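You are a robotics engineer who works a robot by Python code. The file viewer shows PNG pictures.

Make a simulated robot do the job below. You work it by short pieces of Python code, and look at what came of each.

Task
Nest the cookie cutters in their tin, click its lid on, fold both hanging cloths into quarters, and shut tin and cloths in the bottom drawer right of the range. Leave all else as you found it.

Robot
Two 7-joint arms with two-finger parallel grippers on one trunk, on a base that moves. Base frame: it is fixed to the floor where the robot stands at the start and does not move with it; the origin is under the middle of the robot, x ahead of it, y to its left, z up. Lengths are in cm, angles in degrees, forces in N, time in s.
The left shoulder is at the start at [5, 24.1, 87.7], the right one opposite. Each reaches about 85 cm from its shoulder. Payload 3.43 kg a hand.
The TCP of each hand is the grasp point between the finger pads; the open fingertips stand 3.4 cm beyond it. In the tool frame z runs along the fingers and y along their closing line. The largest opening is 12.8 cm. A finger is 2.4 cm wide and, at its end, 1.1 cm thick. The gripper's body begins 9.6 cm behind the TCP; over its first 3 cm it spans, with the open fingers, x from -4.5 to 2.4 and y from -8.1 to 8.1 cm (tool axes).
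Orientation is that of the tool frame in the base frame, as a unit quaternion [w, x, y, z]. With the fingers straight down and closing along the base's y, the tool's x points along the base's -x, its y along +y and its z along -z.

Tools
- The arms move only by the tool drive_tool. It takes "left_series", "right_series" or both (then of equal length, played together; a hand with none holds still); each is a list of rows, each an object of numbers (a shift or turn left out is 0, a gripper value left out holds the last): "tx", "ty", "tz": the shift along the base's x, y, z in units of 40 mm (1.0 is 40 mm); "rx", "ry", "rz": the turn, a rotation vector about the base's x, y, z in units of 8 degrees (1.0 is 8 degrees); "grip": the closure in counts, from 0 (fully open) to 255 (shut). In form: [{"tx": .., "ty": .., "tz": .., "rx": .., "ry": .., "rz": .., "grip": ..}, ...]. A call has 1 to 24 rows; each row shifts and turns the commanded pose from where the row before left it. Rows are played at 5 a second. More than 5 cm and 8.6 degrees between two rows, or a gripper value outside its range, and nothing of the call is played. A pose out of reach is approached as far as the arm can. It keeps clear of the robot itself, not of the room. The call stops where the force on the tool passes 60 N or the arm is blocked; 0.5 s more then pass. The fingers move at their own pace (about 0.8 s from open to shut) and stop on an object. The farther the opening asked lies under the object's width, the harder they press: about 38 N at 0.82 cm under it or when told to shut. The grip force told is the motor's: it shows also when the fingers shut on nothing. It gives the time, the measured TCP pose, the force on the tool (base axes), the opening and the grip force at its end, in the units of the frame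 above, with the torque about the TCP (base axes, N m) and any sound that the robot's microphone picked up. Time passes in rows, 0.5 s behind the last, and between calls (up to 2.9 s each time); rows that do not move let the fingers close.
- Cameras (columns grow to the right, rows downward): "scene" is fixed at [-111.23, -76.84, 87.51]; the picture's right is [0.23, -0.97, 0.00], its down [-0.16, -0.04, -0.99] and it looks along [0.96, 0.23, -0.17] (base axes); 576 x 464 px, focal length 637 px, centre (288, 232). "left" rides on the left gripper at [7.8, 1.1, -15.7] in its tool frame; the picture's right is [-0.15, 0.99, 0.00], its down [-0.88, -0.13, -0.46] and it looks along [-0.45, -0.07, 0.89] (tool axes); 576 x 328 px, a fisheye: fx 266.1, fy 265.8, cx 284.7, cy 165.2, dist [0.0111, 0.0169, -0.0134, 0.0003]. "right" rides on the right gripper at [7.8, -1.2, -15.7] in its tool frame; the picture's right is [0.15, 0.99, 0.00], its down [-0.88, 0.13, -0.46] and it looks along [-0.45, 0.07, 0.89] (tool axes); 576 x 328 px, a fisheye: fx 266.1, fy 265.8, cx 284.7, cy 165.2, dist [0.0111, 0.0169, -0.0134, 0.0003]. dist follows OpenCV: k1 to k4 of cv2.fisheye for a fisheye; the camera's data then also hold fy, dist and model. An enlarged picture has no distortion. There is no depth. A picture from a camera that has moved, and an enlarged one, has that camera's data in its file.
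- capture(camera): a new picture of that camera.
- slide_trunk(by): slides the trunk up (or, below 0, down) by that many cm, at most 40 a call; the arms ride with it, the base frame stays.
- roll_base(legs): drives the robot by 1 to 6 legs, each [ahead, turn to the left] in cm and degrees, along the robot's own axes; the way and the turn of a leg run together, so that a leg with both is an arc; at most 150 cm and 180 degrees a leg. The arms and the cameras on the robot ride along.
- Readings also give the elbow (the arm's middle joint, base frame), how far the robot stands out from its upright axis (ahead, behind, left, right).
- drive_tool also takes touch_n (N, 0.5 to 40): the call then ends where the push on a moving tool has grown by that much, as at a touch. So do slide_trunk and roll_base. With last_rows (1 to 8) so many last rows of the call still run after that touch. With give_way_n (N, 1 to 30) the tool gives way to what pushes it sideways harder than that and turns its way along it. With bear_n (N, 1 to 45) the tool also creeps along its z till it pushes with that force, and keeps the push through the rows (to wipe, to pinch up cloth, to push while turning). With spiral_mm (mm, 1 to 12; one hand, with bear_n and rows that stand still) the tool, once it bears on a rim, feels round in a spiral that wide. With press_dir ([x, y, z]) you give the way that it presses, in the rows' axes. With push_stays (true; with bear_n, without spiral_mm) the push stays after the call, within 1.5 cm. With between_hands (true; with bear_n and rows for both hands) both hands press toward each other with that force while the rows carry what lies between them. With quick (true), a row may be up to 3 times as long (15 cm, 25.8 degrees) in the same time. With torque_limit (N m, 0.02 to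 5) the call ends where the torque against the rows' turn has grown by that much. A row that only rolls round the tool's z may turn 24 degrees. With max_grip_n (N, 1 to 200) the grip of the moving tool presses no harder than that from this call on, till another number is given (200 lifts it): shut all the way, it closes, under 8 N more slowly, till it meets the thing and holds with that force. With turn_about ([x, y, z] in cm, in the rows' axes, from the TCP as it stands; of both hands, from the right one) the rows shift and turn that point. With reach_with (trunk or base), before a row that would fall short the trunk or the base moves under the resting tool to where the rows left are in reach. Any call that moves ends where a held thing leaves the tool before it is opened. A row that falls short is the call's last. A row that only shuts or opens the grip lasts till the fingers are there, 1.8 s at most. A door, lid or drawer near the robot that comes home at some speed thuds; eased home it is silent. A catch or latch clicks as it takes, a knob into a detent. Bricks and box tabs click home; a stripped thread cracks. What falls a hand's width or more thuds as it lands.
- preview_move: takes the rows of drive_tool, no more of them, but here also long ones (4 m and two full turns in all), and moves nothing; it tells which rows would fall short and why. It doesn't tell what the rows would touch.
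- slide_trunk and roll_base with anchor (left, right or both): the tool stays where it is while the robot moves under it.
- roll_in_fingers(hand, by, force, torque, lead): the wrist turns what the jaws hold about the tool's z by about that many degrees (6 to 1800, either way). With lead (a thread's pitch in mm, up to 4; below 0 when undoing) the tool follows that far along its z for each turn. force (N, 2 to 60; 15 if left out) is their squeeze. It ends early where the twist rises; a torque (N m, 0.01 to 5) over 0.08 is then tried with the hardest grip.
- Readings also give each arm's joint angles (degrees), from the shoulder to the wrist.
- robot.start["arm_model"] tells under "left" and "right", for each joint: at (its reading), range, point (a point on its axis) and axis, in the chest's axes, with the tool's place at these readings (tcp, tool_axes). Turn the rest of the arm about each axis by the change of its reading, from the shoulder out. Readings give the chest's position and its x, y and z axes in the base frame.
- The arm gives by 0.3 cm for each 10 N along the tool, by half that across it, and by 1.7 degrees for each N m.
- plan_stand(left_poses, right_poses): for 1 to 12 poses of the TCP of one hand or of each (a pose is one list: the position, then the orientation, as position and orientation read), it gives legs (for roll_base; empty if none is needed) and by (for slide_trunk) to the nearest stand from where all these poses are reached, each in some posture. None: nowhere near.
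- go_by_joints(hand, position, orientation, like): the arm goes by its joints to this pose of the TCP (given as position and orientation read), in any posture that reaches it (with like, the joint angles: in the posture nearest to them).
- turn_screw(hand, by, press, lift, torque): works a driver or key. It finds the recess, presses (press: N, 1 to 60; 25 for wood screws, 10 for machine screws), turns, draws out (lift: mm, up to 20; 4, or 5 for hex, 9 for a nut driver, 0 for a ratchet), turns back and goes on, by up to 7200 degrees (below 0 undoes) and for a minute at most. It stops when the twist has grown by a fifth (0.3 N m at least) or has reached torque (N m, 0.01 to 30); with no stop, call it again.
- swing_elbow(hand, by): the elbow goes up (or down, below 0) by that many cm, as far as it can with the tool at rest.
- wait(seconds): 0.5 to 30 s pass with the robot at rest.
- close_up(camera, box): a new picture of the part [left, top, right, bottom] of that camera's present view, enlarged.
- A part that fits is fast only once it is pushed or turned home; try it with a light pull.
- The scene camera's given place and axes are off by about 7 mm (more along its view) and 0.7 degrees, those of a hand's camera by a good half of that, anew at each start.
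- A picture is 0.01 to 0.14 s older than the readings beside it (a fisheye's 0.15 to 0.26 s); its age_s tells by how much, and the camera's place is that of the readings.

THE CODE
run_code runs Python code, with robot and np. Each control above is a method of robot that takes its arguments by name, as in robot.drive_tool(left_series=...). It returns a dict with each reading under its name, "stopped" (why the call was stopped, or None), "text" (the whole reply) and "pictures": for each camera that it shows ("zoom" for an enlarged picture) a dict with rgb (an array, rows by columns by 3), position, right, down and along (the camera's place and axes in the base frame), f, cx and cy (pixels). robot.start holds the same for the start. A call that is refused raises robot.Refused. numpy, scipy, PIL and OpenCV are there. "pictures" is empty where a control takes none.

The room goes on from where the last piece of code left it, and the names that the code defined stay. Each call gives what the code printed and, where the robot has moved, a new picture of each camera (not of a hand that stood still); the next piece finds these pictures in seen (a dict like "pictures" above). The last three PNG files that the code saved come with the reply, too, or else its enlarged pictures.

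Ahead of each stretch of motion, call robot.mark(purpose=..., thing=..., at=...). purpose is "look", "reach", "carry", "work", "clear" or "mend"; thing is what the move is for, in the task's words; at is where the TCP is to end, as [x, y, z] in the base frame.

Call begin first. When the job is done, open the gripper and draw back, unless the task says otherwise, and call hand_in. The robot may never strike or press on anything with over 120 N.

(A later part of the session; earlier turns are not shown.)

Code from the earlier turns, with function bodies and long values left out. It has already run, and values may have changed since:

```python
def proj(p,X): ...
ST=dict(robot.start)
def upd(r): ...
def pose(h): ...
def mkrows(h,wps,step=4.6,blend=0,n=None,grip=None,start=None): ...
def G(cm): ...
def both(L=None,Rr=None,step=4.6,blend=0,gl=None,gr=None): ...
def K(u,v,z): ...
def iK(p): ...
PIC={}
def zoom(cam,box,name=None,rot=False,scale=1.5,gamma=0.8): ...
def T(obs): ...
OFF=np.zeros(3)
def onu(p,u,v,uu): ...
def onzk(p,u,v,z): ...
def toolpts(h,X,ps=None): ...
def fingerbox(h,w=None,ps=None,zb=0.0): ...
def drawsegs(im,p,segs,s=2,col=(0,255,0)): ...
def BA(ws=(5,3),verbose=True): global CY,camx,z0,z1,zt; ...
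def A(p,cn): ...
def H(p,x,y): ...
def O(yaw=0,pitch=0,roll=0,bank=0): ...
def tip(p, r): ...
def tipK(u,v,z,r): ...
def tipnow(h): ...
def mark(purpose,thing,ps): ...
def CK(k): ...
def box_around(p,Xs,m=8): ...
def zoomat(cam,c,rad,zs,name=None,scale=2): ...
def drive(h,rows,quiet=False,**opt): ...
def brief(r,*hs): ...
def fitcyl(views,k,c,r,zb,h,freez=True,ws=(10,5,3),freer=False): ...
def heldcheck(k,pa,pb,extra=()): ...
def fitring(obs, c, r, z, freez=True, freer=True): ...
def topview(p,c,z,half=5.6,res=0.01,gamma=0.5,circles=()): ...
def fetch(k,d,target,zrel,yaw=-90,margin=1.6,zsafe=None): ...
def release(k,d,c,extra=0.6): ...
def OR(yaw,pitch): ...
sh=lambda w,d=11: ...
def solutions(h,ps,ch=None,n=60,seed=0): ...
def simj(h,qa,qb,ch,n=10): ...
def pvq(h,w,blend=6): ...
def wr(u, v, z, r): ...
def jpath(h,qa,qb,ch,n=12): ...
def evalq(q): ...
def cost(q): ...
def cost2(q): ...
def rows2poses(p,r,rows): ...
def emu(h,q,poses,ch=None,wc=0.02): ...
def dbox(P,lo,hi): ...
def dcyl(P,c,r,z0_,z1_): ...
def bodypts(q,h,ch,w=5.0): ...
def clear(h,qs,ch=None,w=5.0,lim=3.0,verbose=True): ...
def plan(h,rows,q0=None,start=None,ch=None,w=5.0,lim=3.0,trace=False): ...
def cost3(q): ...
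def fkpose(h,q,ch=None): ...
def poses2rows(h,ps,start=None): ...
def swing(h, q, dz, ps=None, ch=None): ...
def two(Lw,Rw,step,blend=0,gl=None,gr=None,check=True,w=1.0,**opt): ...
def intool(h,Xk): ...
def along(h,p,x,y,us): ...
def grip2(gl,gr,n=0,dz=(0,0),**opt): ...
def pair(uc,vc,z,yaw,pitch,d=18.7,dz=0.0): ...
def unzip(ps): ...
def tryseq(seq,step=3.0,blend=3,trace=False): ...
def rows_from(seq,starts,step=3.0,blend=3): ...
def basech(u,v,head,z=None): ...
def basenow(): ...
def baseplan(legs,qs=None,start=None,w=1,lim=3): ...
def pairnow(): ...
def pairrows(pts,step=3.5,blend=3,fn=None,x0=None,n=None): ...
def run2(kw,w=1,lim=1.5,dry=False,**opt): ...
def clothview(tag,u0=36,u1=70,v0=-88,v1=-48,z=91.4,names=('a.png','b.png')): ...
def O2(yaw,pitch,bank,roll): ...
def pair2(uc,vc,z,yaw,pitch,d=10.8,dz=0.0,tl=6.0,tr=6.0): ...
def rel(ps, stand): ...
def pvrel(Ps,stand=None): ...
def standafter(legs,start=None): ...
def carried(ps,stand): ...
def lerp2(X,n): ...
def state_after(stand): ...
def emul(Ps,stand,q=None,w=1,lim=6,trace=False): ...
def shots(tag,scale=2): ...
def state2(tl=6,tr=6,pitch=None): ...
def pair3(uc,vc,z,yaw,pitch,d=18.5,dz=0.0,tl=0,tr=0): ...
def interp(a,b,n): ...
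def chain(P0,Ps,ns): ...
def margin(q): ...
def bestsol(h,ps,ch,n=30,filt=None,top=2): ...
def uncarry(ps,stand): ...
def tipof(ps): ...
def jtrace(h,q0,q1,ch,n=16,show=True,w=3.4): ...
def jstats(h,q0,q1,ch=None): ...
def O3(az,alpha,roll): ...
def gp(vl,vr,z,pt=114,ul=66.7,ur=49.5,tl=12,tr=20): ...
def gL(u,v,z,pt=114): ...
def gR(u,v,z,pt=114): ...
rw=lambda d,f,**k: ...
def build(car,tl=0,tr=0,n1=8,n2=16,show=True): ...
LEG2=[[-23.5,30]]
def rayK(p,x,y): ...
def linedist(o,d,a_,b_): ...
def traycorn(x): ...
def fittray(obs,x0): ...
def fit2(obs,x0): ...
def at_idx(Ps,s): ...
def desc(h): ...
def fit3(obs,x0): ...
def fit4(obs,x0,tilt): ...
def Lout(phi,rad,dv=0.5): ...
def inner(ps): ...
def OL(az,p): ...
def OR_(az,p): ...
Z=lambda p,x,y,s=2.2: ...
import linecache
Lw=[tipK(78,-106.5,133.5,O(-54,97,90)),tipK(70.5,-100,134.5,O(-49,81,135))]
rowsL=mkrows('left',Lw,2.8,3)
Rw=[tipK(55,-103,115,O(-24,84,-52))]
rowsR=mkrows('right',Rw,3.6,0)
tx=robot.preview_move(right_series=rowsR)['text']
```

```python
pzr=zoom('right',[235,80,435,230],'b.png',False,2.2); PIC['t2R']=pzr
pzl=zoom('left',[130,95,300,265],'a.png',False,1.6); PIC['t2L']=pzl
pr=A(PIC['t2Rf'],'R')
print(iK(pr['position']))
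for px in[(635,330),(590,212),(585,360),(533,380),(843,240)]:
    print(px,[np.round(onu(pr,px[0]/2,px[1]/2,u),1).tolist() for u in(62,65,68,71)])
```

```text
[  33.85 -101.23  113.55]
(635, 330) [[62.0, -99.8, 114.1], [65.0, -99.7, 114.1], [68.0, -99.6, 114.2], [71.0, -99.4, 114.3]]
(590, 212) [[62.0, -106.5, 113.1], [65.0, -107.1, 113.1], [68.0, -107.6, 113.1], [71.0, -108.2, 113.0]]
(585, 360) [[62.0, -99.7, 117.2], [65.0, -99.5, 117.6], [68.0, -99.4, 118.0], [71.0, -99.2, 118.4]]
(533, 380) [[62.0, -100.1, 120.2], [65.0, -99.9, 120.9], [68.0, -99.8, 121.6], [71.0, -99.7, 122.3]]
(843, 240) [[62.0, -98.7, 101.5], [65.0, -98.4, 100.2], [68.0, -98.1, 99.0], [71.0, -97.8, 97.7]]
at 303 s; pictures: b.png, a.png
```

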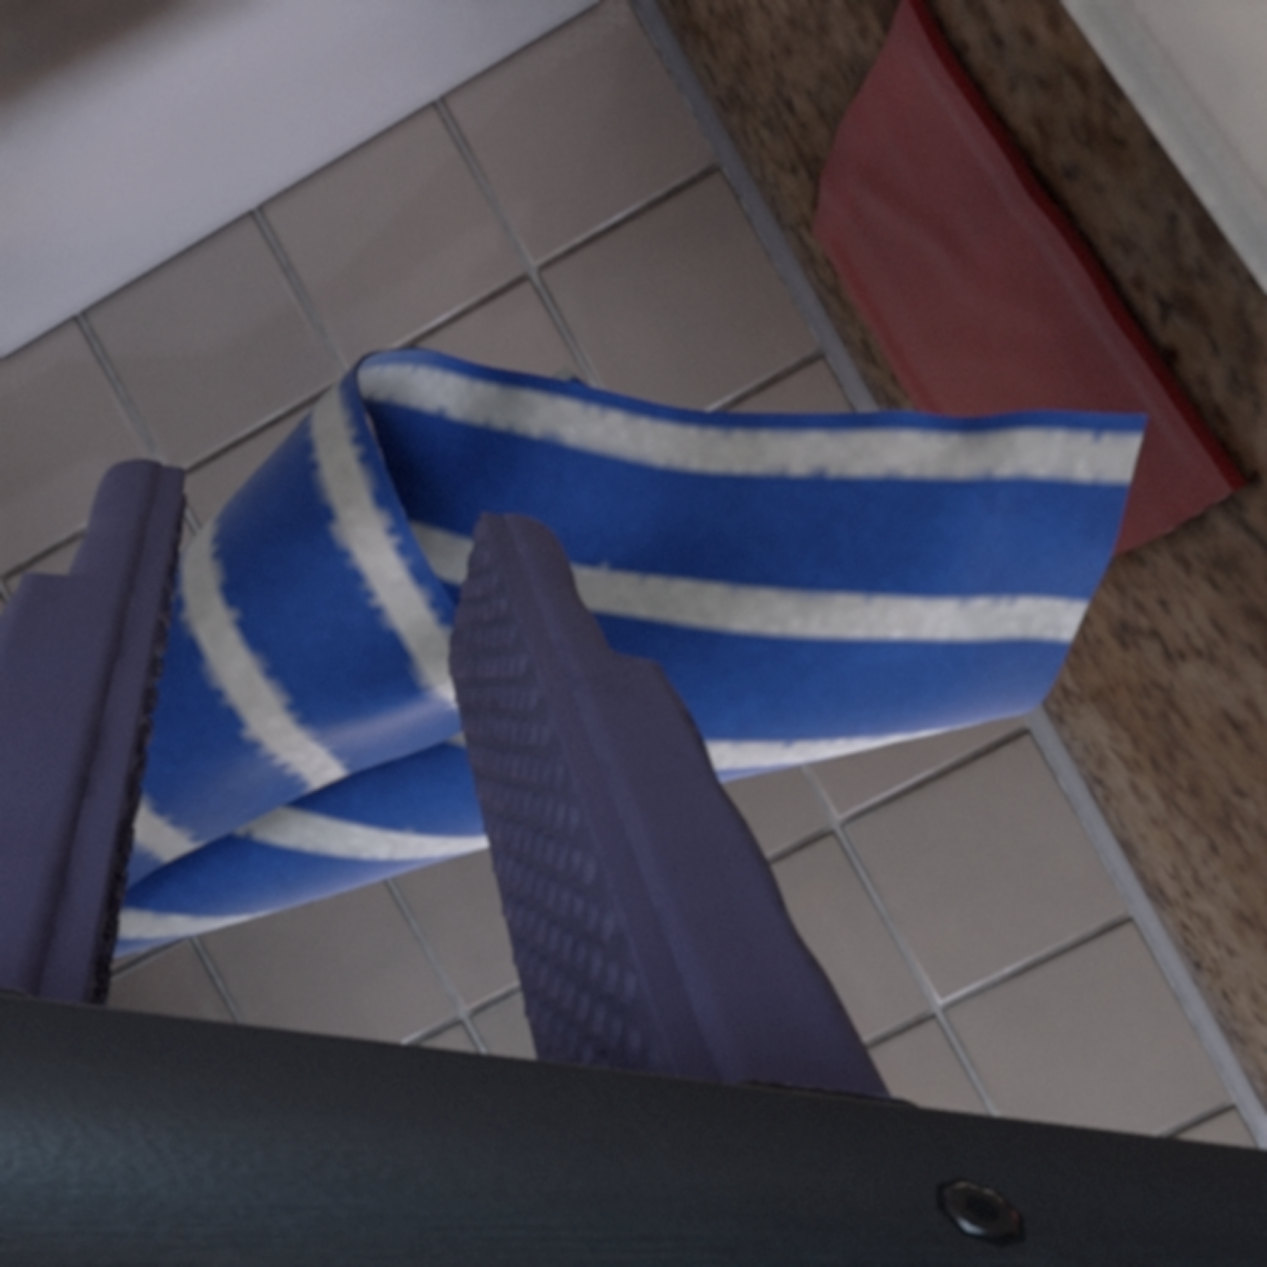

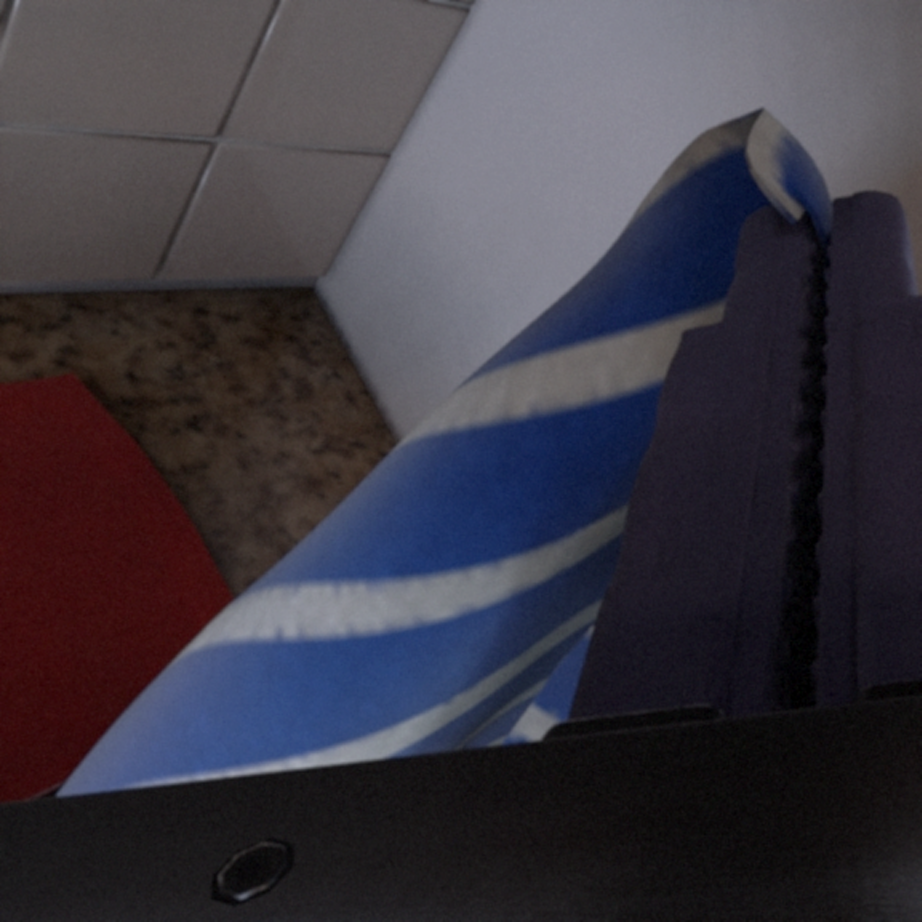

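```python
baseplan(LEG2,lim=6)
st=standafter(LEG2)
pe=carried(pose('left'),st); print(tipof(pe))
mark('carry','blue cloth',pe)
r=upd(robot.roll_base(legs=LEG2)); brief(r); print(basenow())
shots('t3')
```

```text
base -> -3.5 -57.1 -14.4 close: {('right', 'upper arm', 'sill'): (5.9, -42), ('right', 'elbow', 'sill'): (4.6, -42)}
[ 58.83 -57.59 134.46]
t 305.3 stopped: None {}
  left tip [ 58.87 -57.73 134.53] F [0.7, -2.3, -0.1] T [0.25, 0.08, 0.27] open 0.25 gf 37.5 elb [ 27. -20. 142.] j [145, 42, -120, 120, 45, -60, -41]
  right tip [ 46.87 -67.88 115.04] F [1.8, -1.0, -1.4] T [-0.14, -0.35, 0.16] open 4.0 gf 0.1 elb [ 12. -92.  99.] j [37, 14, -55, 134, -16, -78, -7]
   {'stops so far': 1}
(np.float64(-3.433563432340705), np.float64(-57.002859947164865), np.float64(-14.645952987645224))
at 306 s; pictures: scene, right, left, a.png, b.png
```

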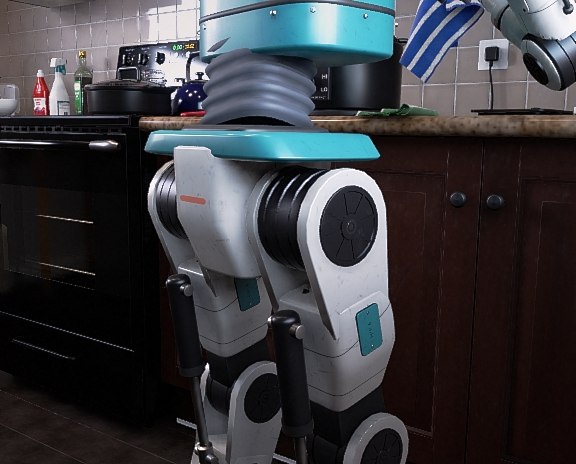

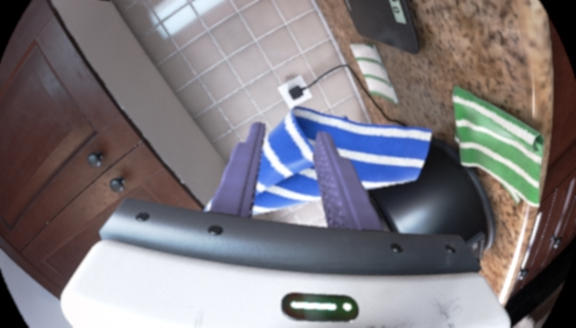

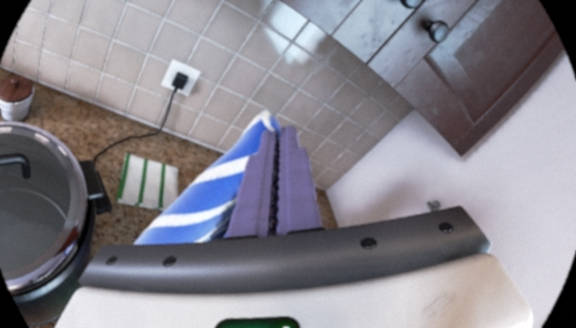

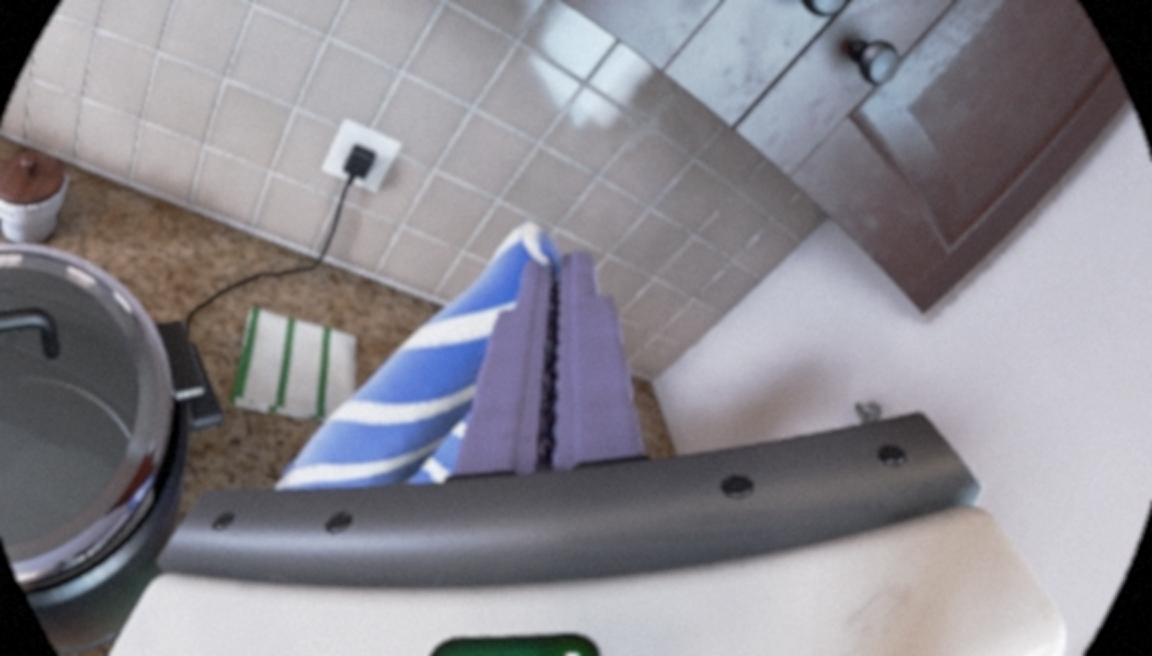

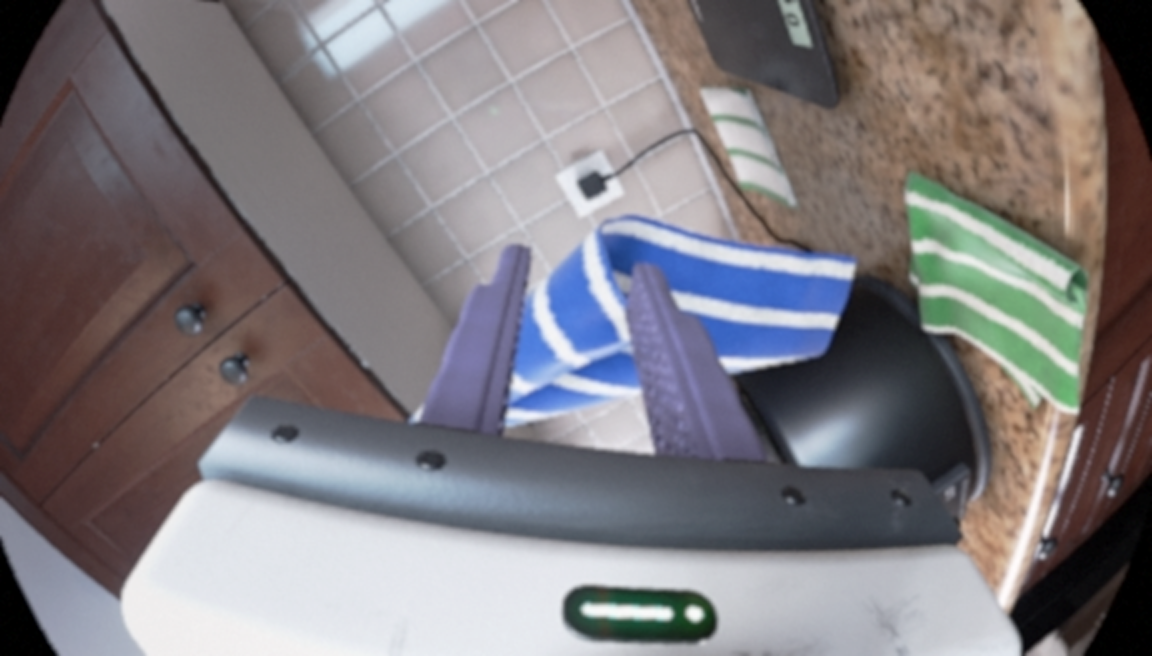

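```python
Lw=[tipK(58,-62,144,O(-25,95,95))]
dR=lambda az,p:np.array([np.sin(np.radians(p))*np.cos(np.radians(az)),np.sin(np.radians(p))*np.sin(np.radians(az)),-np.cos(np.radians(p))])
def roll_for(az,p,naz):
    # roll that lays the pads as near as possible to a vertical plane with normal azimuth naz
    n=np.array([np.cos(np.radians(naz)),np.sin(np.radians(naz)),0]); best=None
    for ro in range(-179,0):
        y=iK(O(az,p,ro).apply([0,1,0])); c=abs(y@n)
        if best is None or c>best[0]: best=(c,ro)
    return best[1],round(np.degrees(np.arccos(best[0])))
for az,p in((-20,128),(-10,130),(0,130),(-25,120)):
    ro,an=roll_for(az,p,15); print(az,p,'roll',ro,'angle',an)
    tg=np.array([53.5,-66,127]); 
    Rw=[tipK(*(tg-9*dR(az,p)),O(az,p,ro))]
    kw=both(Lw,Rw,3.6); run2(kw,w=4,lim=4,dry=True)
```

```text
-20 128 roll -41 angle 40
left 10 rows; max err 0.0 0.0 end q [ 132.   42. -100.  115.   32.  -61.   -7.] elbow [ 30. -21. 139.]
   left close: {}
right 10 rows; max err 0.0 0.0 end q [ 33.  -4. -71.  95. -94. -75.  38.] elbow [ 13. -82.  97.]
   right close: {}
  -> every row is in reach
-10 130 roll -54 angle 44
left 10 rows; max err 0.0 0.0 end q [ 132.   42. -100.  115.   32.  -61.   -7.] elbow [ 30. -21. 139.]
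   left close: {}
right 10 rows; max err 0.0 0.0 end q [ 33.   5. -70. 102. -93. -67.  33.] elbow [ 12. -87.  97.]
   right close: {}
  -> every row is in reach
0 130 roll -67 angle 48
left 10 rows; max err 0.0 0.0 end q [ 132.   42. -100.  115.   32.  -61.   -7.] elbow [ 30. -21. 139.]
   left close: {}
right 10 rows; max err 0.0 0.0 end q [ 33.  13. -69. 108. -91. -58.  29.] elbow [ 11. -91.  97.]
   right close: {}
  -> every row is in reach
-25 120 roll -31 angle 42
left 10 rows; max err 0.0 0.0 end q [ 132.   42. -100.  115.   32.  -61.   -7.] elbow [ 30. -21. 139.]
   left close: {}
right 10 rows; max err 0.0 0.0 end q [ 34. -11. -71.  96. -88. -80.  35.] elbow [ 14. -78.  98.]
   right close: {}
  -> every row is in reach
at 309 s; pictures: scene
```

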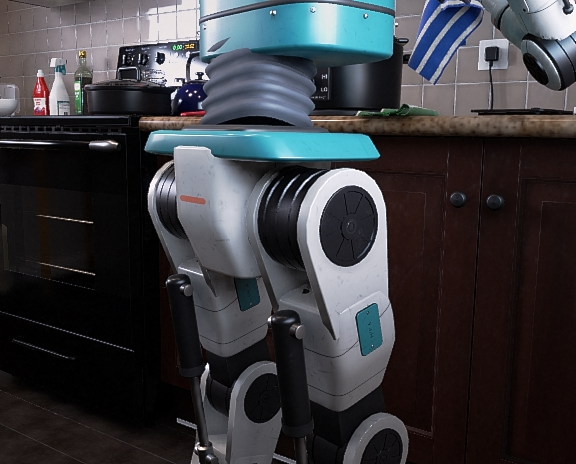

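```python
az,p=-15,130; ro,an=roll_for(az,p,15)
tg=np.array([53.5,-66,127]); Rw=[tipK(*(tg-9*dR(az,p)),O(az,p,ro))]
kw=both(Lw,Rw,3.2)
mark('mend','blue cloth (free corner)',Rw[-1])
r=run2(kw,w=4,lim=4)
robot.wait(seconds=1.0) if False else None
shots('t4')
```

```text
left 11 rows; max err 0.0 0.0 end q [ 132.   42. -100.  115.   32.  -61.   -7.] elbow [ 30. -21. 138.]
   left close: {}
right 11 rows; max err 0.0 0.0 end q [ 34.   1. -71.  98. -94. -71.  36.] elbow [ 13. -85.  97.]
   right close: {}
  -> every row is in reach
t 313.0 stopped: None {}
  left tip [ 58.01 -61.91 143.94] F [2.6, -1.2, 2.8] T [0.54, 0.29, -0.13] open 0.25 gf 37.8 elb [ 29. -21. 140.] j [136, 42, -105, 115, 32, -60, -4]
  right tip [ 46.96 -64.22 121.15] F [1.5, -3.5, -0.8] T [-0.67, -0.39, 0.4] open 4.0 gf 0.1 elb [ 13. -85.  97.] j [34, 1, -71, 98, -94, -71, 36]
   {'stops so far': 1}
at 314 s; pictures: scene, right, left, a.png, b.png
```

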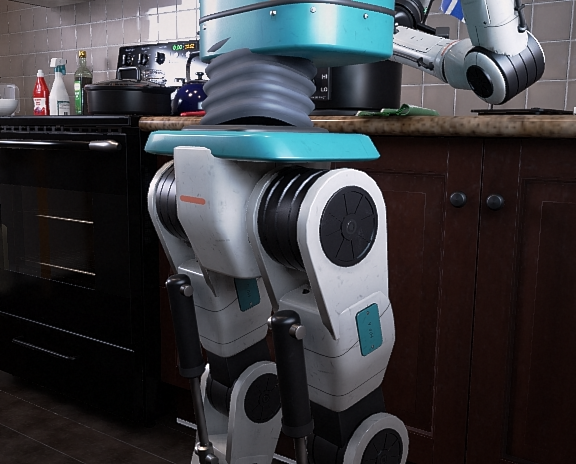

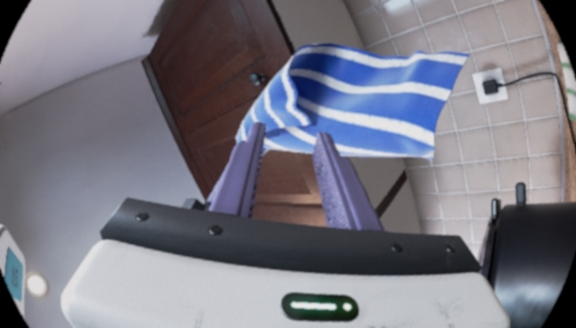

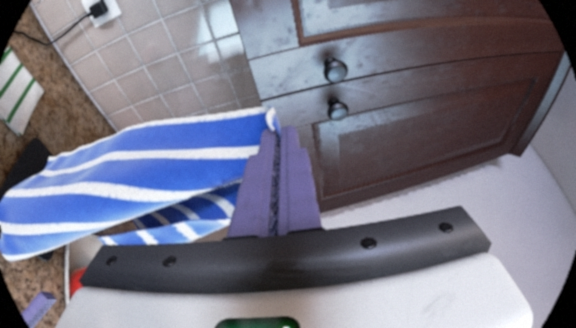

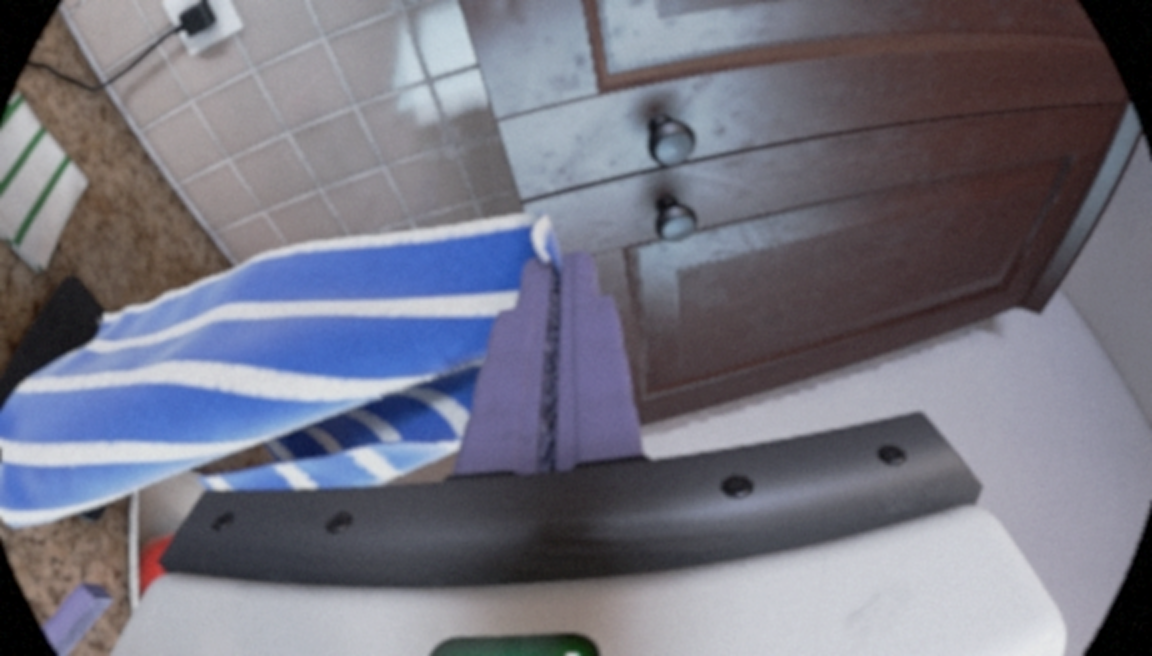

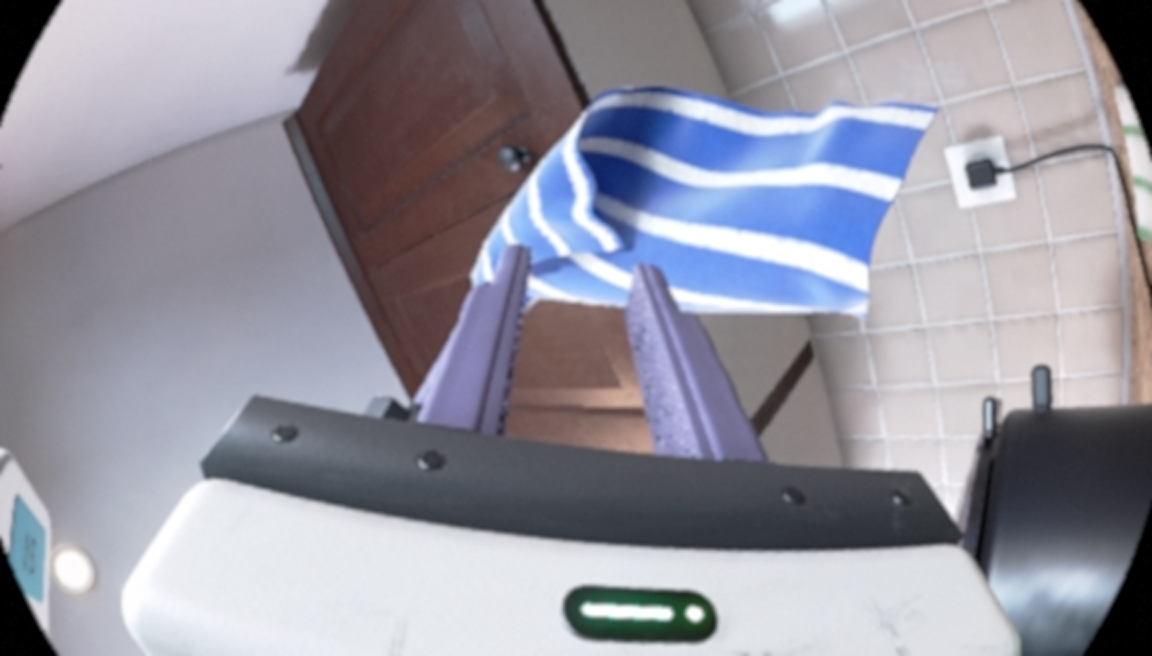

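```python
pzr=zoom('right',[235,40,365,170],'b.png',False,2.0,1.0); PIC['t4R']=pzr
pzl=zoom('left',[70,165,250,265],'a.png',False,2.0,1.0); PIC['t4L']=pzl
```

```text
at 314 s; pictures: b.png, a.png
```

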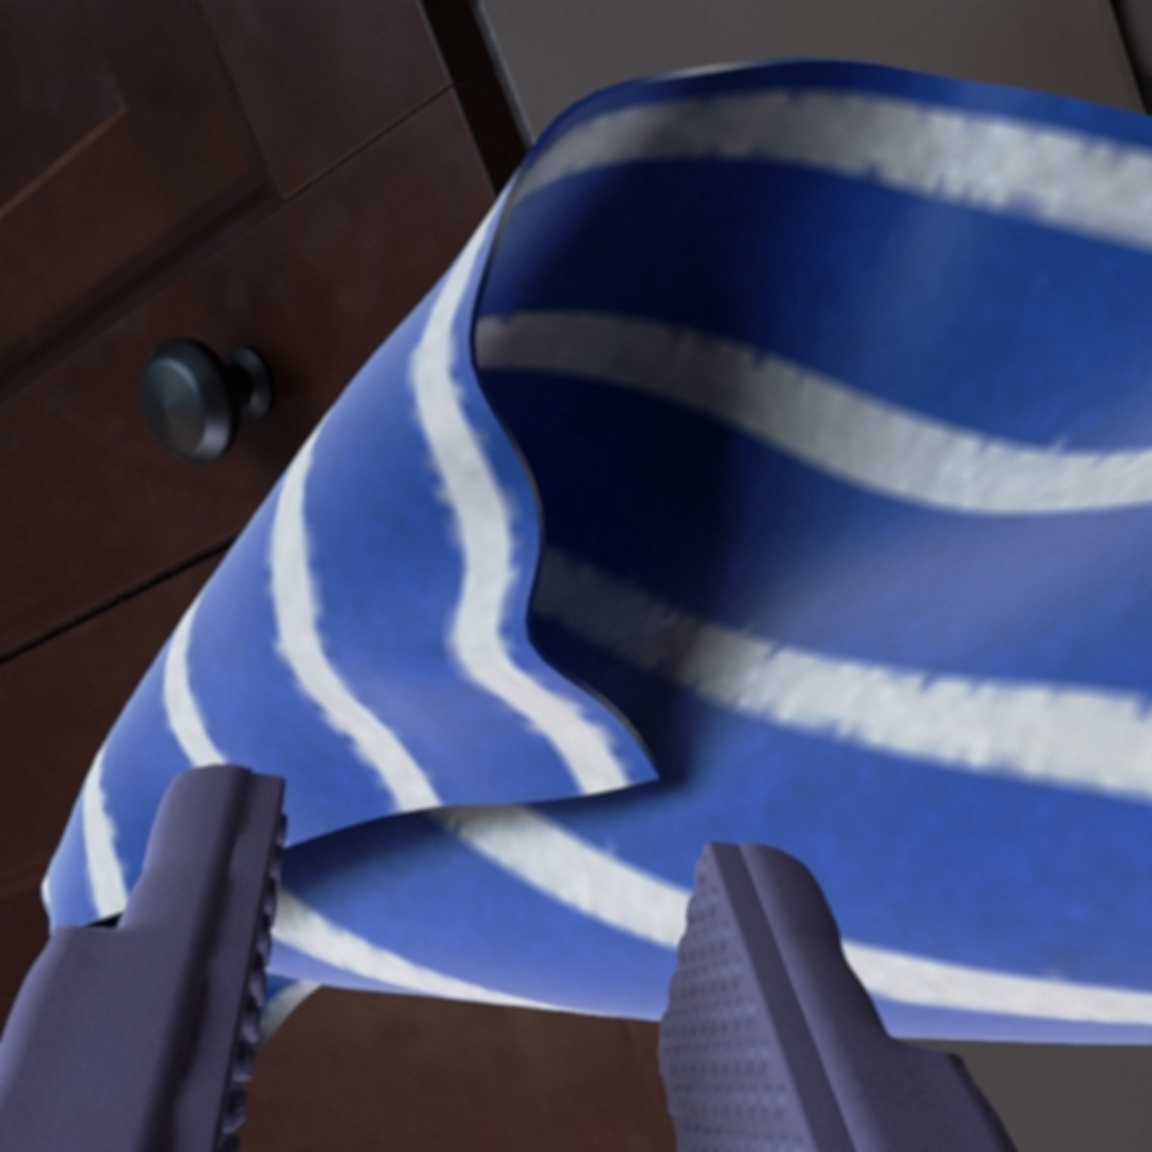

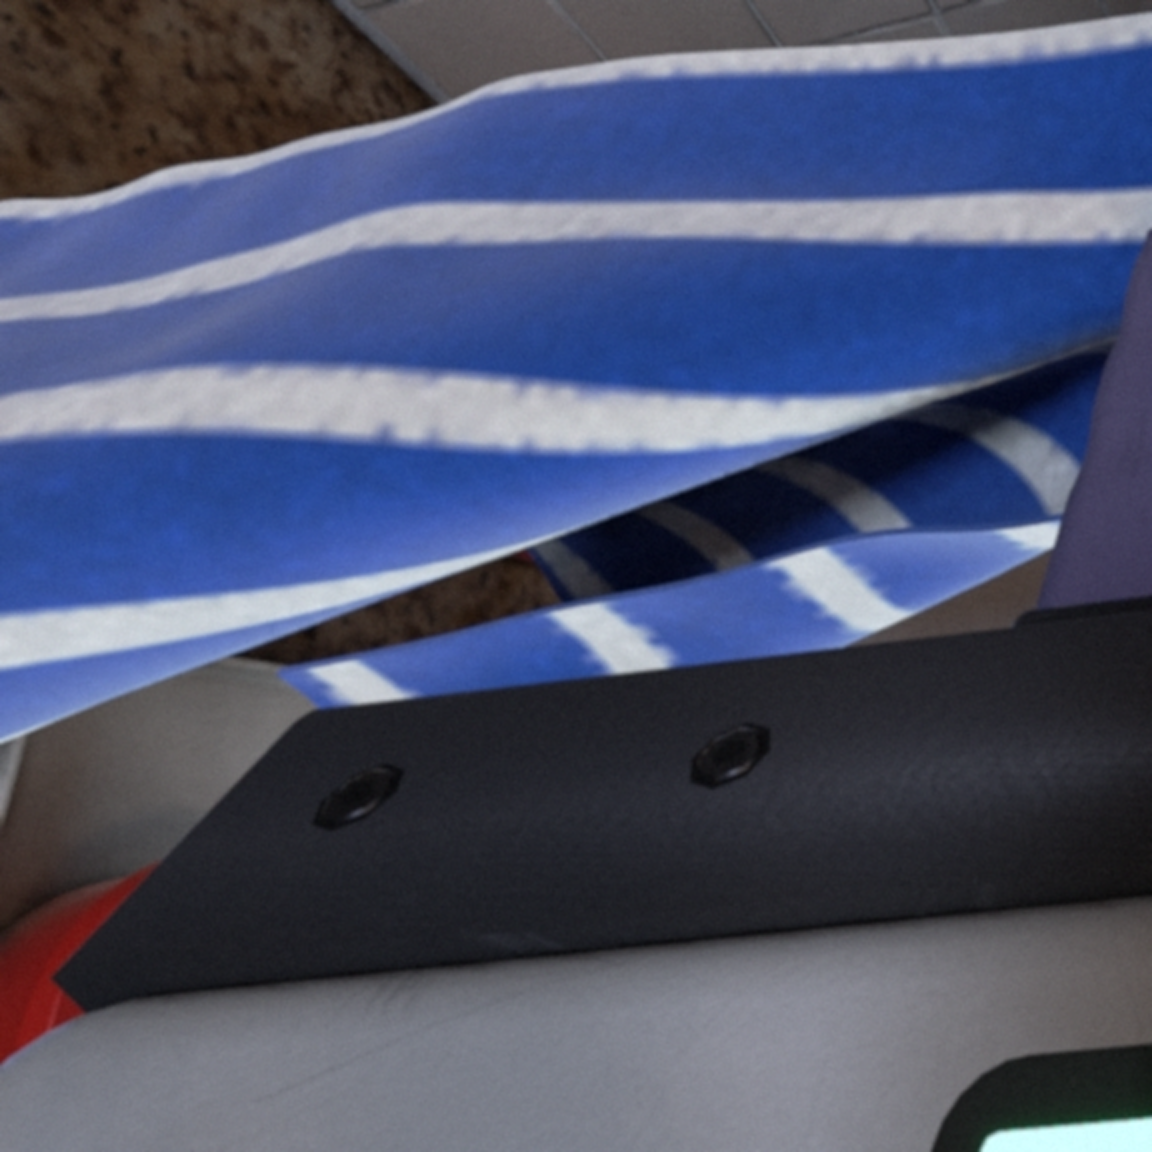

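```python
zl=A(PIC['t4L'],'L'); zr=A(PIC['t4R'],'R')
pts={'corner':((278,672),(658,777)),'s1a':((308,667),(628,786)),'s1b':((358,660),(580,795)),'s2a':((550,610),(443,805)),'s2b':((605,602),(400,810)),'kink':((530,555),(560,125))}
p0,r0=pose('right'); CP={}
for k,(a,b) in pts.items():
    X,e=T([H(zl,*a),H(zr,*b)]); CP[k]=X
    print(k,X.round(1),e,'tool',r0.inv().apply(K(*X)-p0).round(1))
# crease on the long edge: on the right ray, one cell (2.4) from the corner
def ray(p,x,y):
    a=onzk(p,x/2-.25,y/2-.25,124); b=onzk(p,x/2-.25,y/2-.25,130); return a,(b-a)/np.linalg.norm(b-a)
for nm,px,ref,dist in(('crease',(530,632),'corner',2.43),):
    a,d=ray(zr,*px); c=CP[ref]; t=(c-a)@d; h=np.linalg.norm(a+t*d-c); s=np.sqrt(max(dist**2-h**2,0))
    for sg in(-1,1): X=a+(t+sg*s)*d; print(nm,X.round(1),'h',round(h,2),'tool',r0.inv().apply(K(*X)-p0).round(1))
for px in[(541,520),(472,350),(510,190)]:
    a,d=ray(zr,*px); print(px,[(a+(z-a[2])/d[2]*d).round(1).tolist() for z in(124.5,125.5)])
print('tool axes',[iK(r0.apply(e)).round(2).tolist() for e in np.eye(3)])
```

```text
corner [ 54.4 -63.8 125.1] [0.05, 0.05] tool [-0.7  2.6 11.3]
s1a [ 54.3 -63.8 125.6] [0.06, 0.06] tool [-1.   2.3 11.6]
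s1b [ 54.3 -63.8 126.5] [0.05, 0.05] tool [-1.4  1.7 12.2]
s2a [ 54.5 -64.2 129.5] [0.07, 0.07] tool [-2.6 -0.  14.4]
s2b [ 54.5 -64.4 130.5] [0.07, 0.07] tool [-3.  -0.7 15. ]
kink [ 58.7 -71.  124.8] [1.63, 1.63] tool [ 6.3  1.8 15.8]
Traceback (most recent call last):
  File "code12", line 5, in onzk
    def onzk(p,u,v,z): return iK(onz(p,u,v,z)-OFF)
                                 ~~~^^^^^^^^^
  File "code3", line 20, in onz
    o,d=ray(p,u,v); return o+d*(z-o[2])/d[2]
        ~~~^^^^^^^
  File "code196", line 9, in ray
    a=onzk(p,x/2-.25,y/2-.25,124); b=onzk(p,x/2-.25,y/2-.25,130); return a,(b-a)/np.linalg.norm(b-a)
  File "code12", line 5, in onzk
    def onzk(p,u,v,z): return iK(onz(p,u,v,z)-OFF)
                                 ~~~^^^^^^^^^
RecursionError: maximum recursion depth exceeded
at 314 s; pictures: none, as the robot has not moved
```

```python
L=linecache.getlines('code3'); j=4
while L[j].startswith(' '): j+=1
exec(''.join(L[3:j])); print(''.join(L[j-4:j]))
def rayk(p,x,y):
    a=onzk(p,x/2-.25,y/2-.25,124); b=onzk(p,x/2-.25,y/2-.25,130); return a,(b-a)/np.linalg.norm(b-a)
a,d=rayk(zr,530,632); c=CP['corner']; t=(c-a)@d; h_=np.linalg.norm(a+t*d-c); s_=np.sqrt(max(2.43**2-h_**2,0))
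for sg in(-1,1): X=a+(t+sg*s_)*d; print('crease',X.round(1),'h',round(h_,2),'tool',r0.inv().apply(K(*X)-p0).round(1))
for px in[(530,632),(541,520),(472,350),(510,190)]:
    a,d=rayk(zr,*px); print(px,[(a+(z-a[2])/d[2]*d).round(1).tolist() for z in(124.5,125.5)])
print('tool axes',[iK(r0.apply(e)).round(2).tolist() for e in np.eye(3)])
# names defined by def, to avoid clashes
import types; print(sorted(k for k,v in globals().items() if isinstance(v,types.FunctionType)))
```

```text
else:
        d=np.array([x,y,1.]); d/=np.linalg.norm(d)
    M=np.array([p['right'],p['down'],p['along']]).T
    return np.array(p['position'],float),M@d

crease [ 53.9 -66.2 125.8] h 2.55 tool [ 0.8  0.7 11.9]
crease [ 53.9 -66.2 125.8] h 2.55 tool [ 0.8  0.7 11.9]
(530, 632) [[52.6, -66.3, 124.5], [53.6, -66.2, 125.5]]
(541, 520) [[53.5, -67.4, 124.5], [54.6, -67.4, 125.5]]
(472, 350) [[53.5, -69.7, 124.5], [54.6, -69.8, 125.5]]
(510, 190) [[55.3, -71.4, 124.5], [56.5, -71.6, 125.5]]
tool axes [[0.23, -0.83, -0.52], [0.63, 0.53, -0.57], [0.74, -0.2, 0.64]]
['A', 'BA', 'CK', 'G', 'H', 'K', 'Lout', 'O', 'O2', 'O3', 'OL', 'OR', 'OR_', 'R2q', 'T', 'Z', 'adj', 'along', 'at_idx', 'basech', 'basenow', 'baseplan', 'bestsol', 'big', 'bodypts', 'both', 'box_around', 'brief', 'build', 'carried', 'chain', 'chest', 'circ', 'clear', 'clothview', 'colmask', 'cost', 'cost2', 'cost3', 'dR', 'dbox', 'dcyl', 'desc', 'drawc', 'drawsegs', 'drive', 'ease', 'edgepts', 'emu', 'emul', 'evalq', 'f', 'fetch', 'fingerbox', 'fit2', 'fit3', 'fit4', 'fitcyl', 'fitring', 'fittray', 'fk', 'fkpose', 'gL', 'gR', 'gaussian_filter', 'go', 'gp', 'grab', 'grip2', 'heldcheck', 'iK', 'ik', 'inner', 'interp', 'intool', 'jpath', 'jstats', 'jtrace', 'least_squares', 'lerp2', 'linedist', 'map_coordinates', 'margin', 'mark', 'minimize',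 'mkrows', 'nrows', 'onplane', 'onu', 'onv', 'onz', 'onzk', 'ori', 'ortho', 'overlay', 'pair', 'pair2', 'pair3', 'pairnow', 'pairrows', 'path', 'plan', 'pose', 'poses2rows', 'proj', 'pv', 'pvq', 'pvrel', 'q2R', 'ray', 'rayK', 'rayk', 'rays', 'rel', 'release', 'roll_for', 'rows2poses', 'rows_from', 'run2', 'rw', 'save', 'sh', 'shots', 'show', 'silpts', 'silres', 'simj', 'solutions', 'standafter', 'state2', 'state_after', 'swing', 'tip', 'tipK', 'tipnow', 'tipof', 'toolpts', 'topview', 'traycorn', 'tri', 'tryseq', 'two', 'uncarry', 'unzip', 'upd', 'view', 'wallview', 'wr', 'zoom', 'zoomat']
at 314 s; pictures: none, as the robot has not moved
```

```python
az,p=-29,131; ro,an=roll_for(az,p,0); print(ro,an); d=dR(az,p)
tg=np.array([54.9,-65.9,126.9])+0.3*d
Rg=O(az,p,ro)
Rw=[tipK(*(tg-5*d),Rg),tipK(*tg,Rg)]
rowsR=mkrows('right',Rw,1.8,1.5,grip=G(3.6)); plan('right',rowsR,w=4,lim=4); tx=robot.preview_move(right_series=rowsR)['text'];print(tx[:300])
if 'every row' in tx:
    mark('mend','blue cloth (free corner)',Rw[-1])
    r=drive('right',rowsR)
    shots('t5')
    pzr=zoom('right',[225,70,365,210],'b.png',False,2.0,1.0); PIC['t5R']=pzr
```

```text
-50 41
right 10 rows; max err 0.0 0.0 end q [ 46. -13. -62.  75. -92. -74.  32.] elbow [ 19. -79. 103.]
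   right close: {}
every row is in reach
t 316.8 stopped: None {}
  right tip [ 55.03 -65.94 127.16] F [2.2, -4.6, -0.9] T [-0.8, -0.29, 0.37] open 3.6 gf 0.0 elb [ 19. -79. 102.] j [46, -13, -62, 75, -93, -74, 32]
   {'stops so far': 1}
at 318 s; pictures: scene, right, a.png, b.png
```

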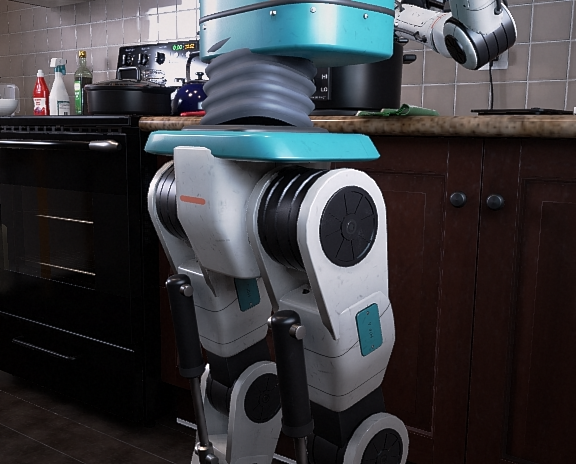

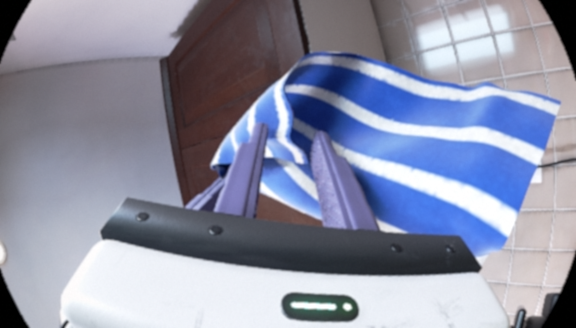

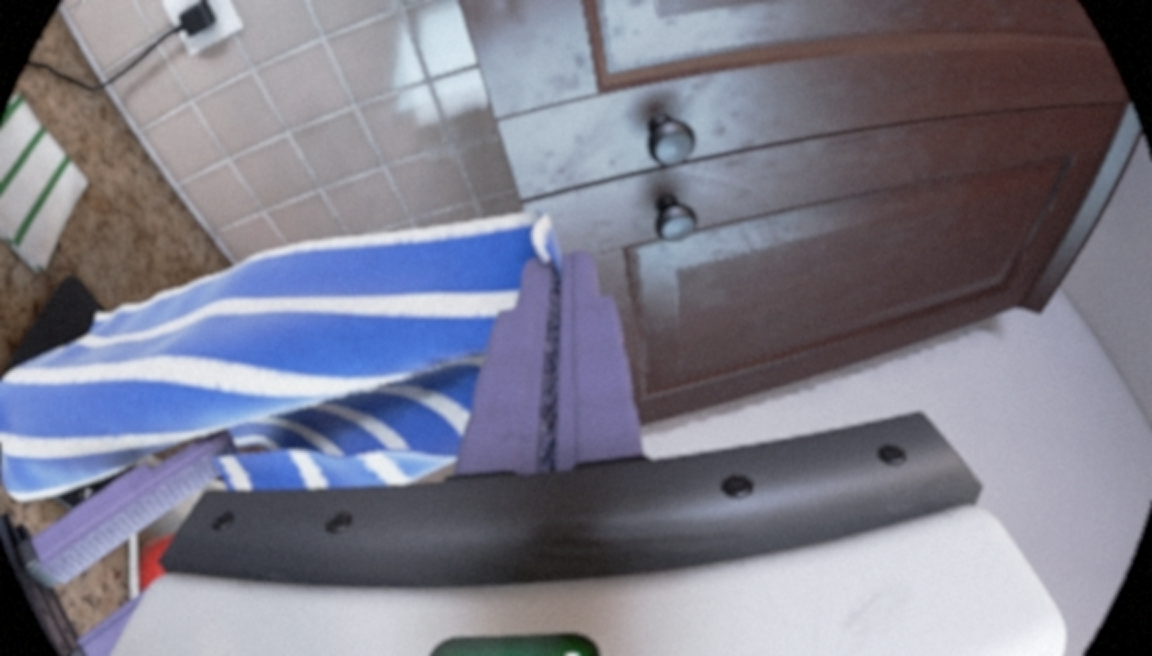

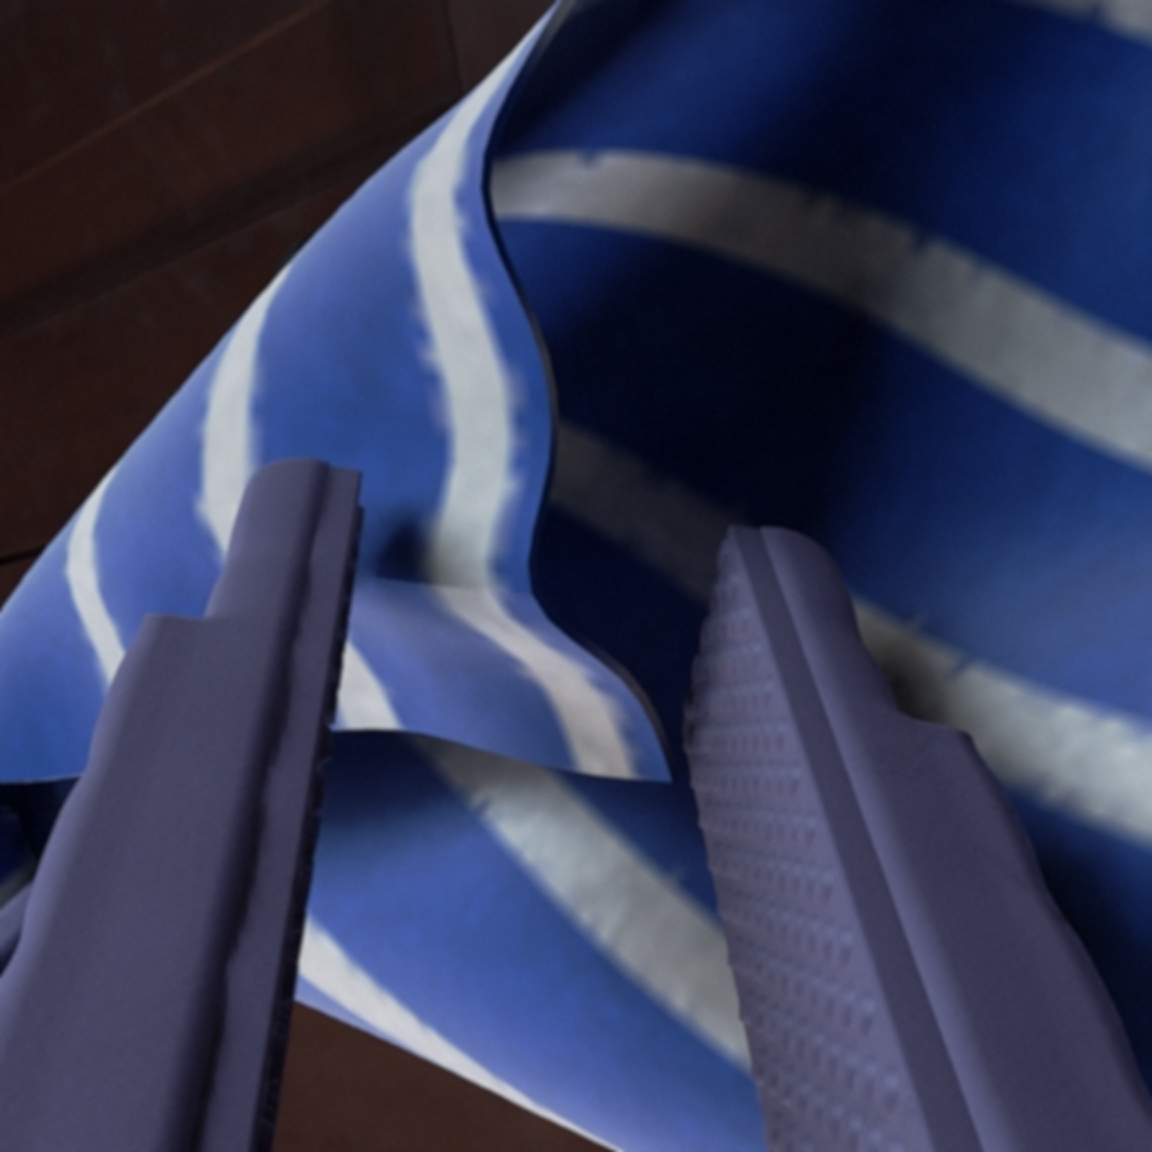

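```python
pzl=zoom('left',[60,185,200,275],'a.png',False,2.0,1.0); PIC['t5L']=pzl
zr=A(PIC['t5R'],'R'); pl=A(PIC['t5Lf'],'L')
p0,r0=pose('right')
X,e=T([H(pl,217,457),H(zr,670,780)]); print(X.round(1),e,r0.inv().apply(K(*X)-p0).round(2))
X,e=T([H(pl,300,452),H(zr,370,730)]); print(X.round(1),e,r0.inv().apply(K(*X)-p0).round(2))
for t_ in([1.2,1.8,3.4],[-1.2,1.8,3.4],[1.2,-1.8,3.4],[-1.2,1.8,1.4]):
    Xb=p0+r0.apply(t_); print(t_,(proj(zr,Xb+OFF)*2).round(0),(proj(A(pzl,'L'),Xb+OFF)*2).round(0))
```

```text
[ 55.4 -64.  126. ] [0.13, 0.13] [-1.1   1.57  2.14]
[ 55.2 -64.9 130.5] [0.1, 0.1] [-2.58 -1.47  5.35]
[1.2, 1.8, 3.4] [717. 518.] [636. 511.]
[-1.2, 1.8, 3.4] [672. 730.] [608. 445.]
[1.2, -1.8, 3.4] [365. 466.] [758. 655.]
[-1.2, 1.8, 1.4] [686. 817.] [468. 524.]
at 318 s; pictures: a.png
```

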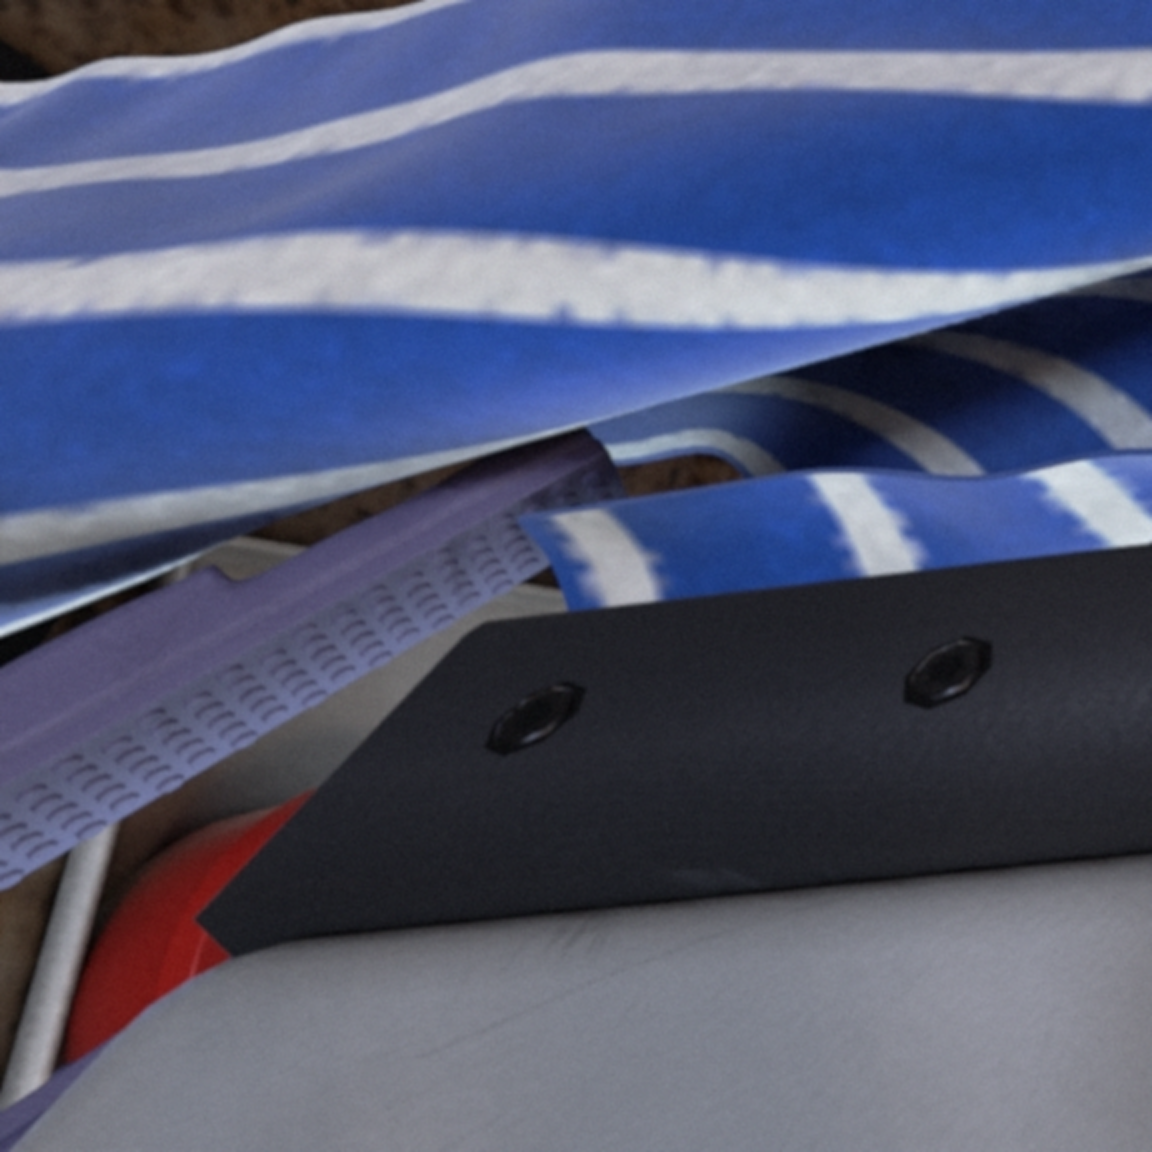

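```python
p0,r0=pose('right')
tgt=(p0+r0.apply([-0.5,0.4,1.6]),r0)
rowsR=mkrows('right',[tgt],0.8,0,grip=G(3.3))
mark('mend','blue cloth (free corner)',tgt)
r=drive('right',rowsR)
shots('t6')
pzr=zoom('right',[225,70,365,210],'b.png',False,2.0,1.0); PIC['t6R']=pzr
pzl=zoom('left',[60,185,200,275],'a.png',False,2.0,1.0); PIC['t6L']=pzl
```

```text
t 318.7 stopped: None {}
  right tip [ 56.33 -65.95 128.29] F [2.0, -3.9, -1.0] T [-0.75, -0.32, 0.33] open 3.31 gf 0.1 elb [ 20. -79. 104.] j [51, -13, -64, 72, -89, -76, 33]
   {'stops so far': 1}
at 320 s; pictures: scene, right, b.png, a.png
```

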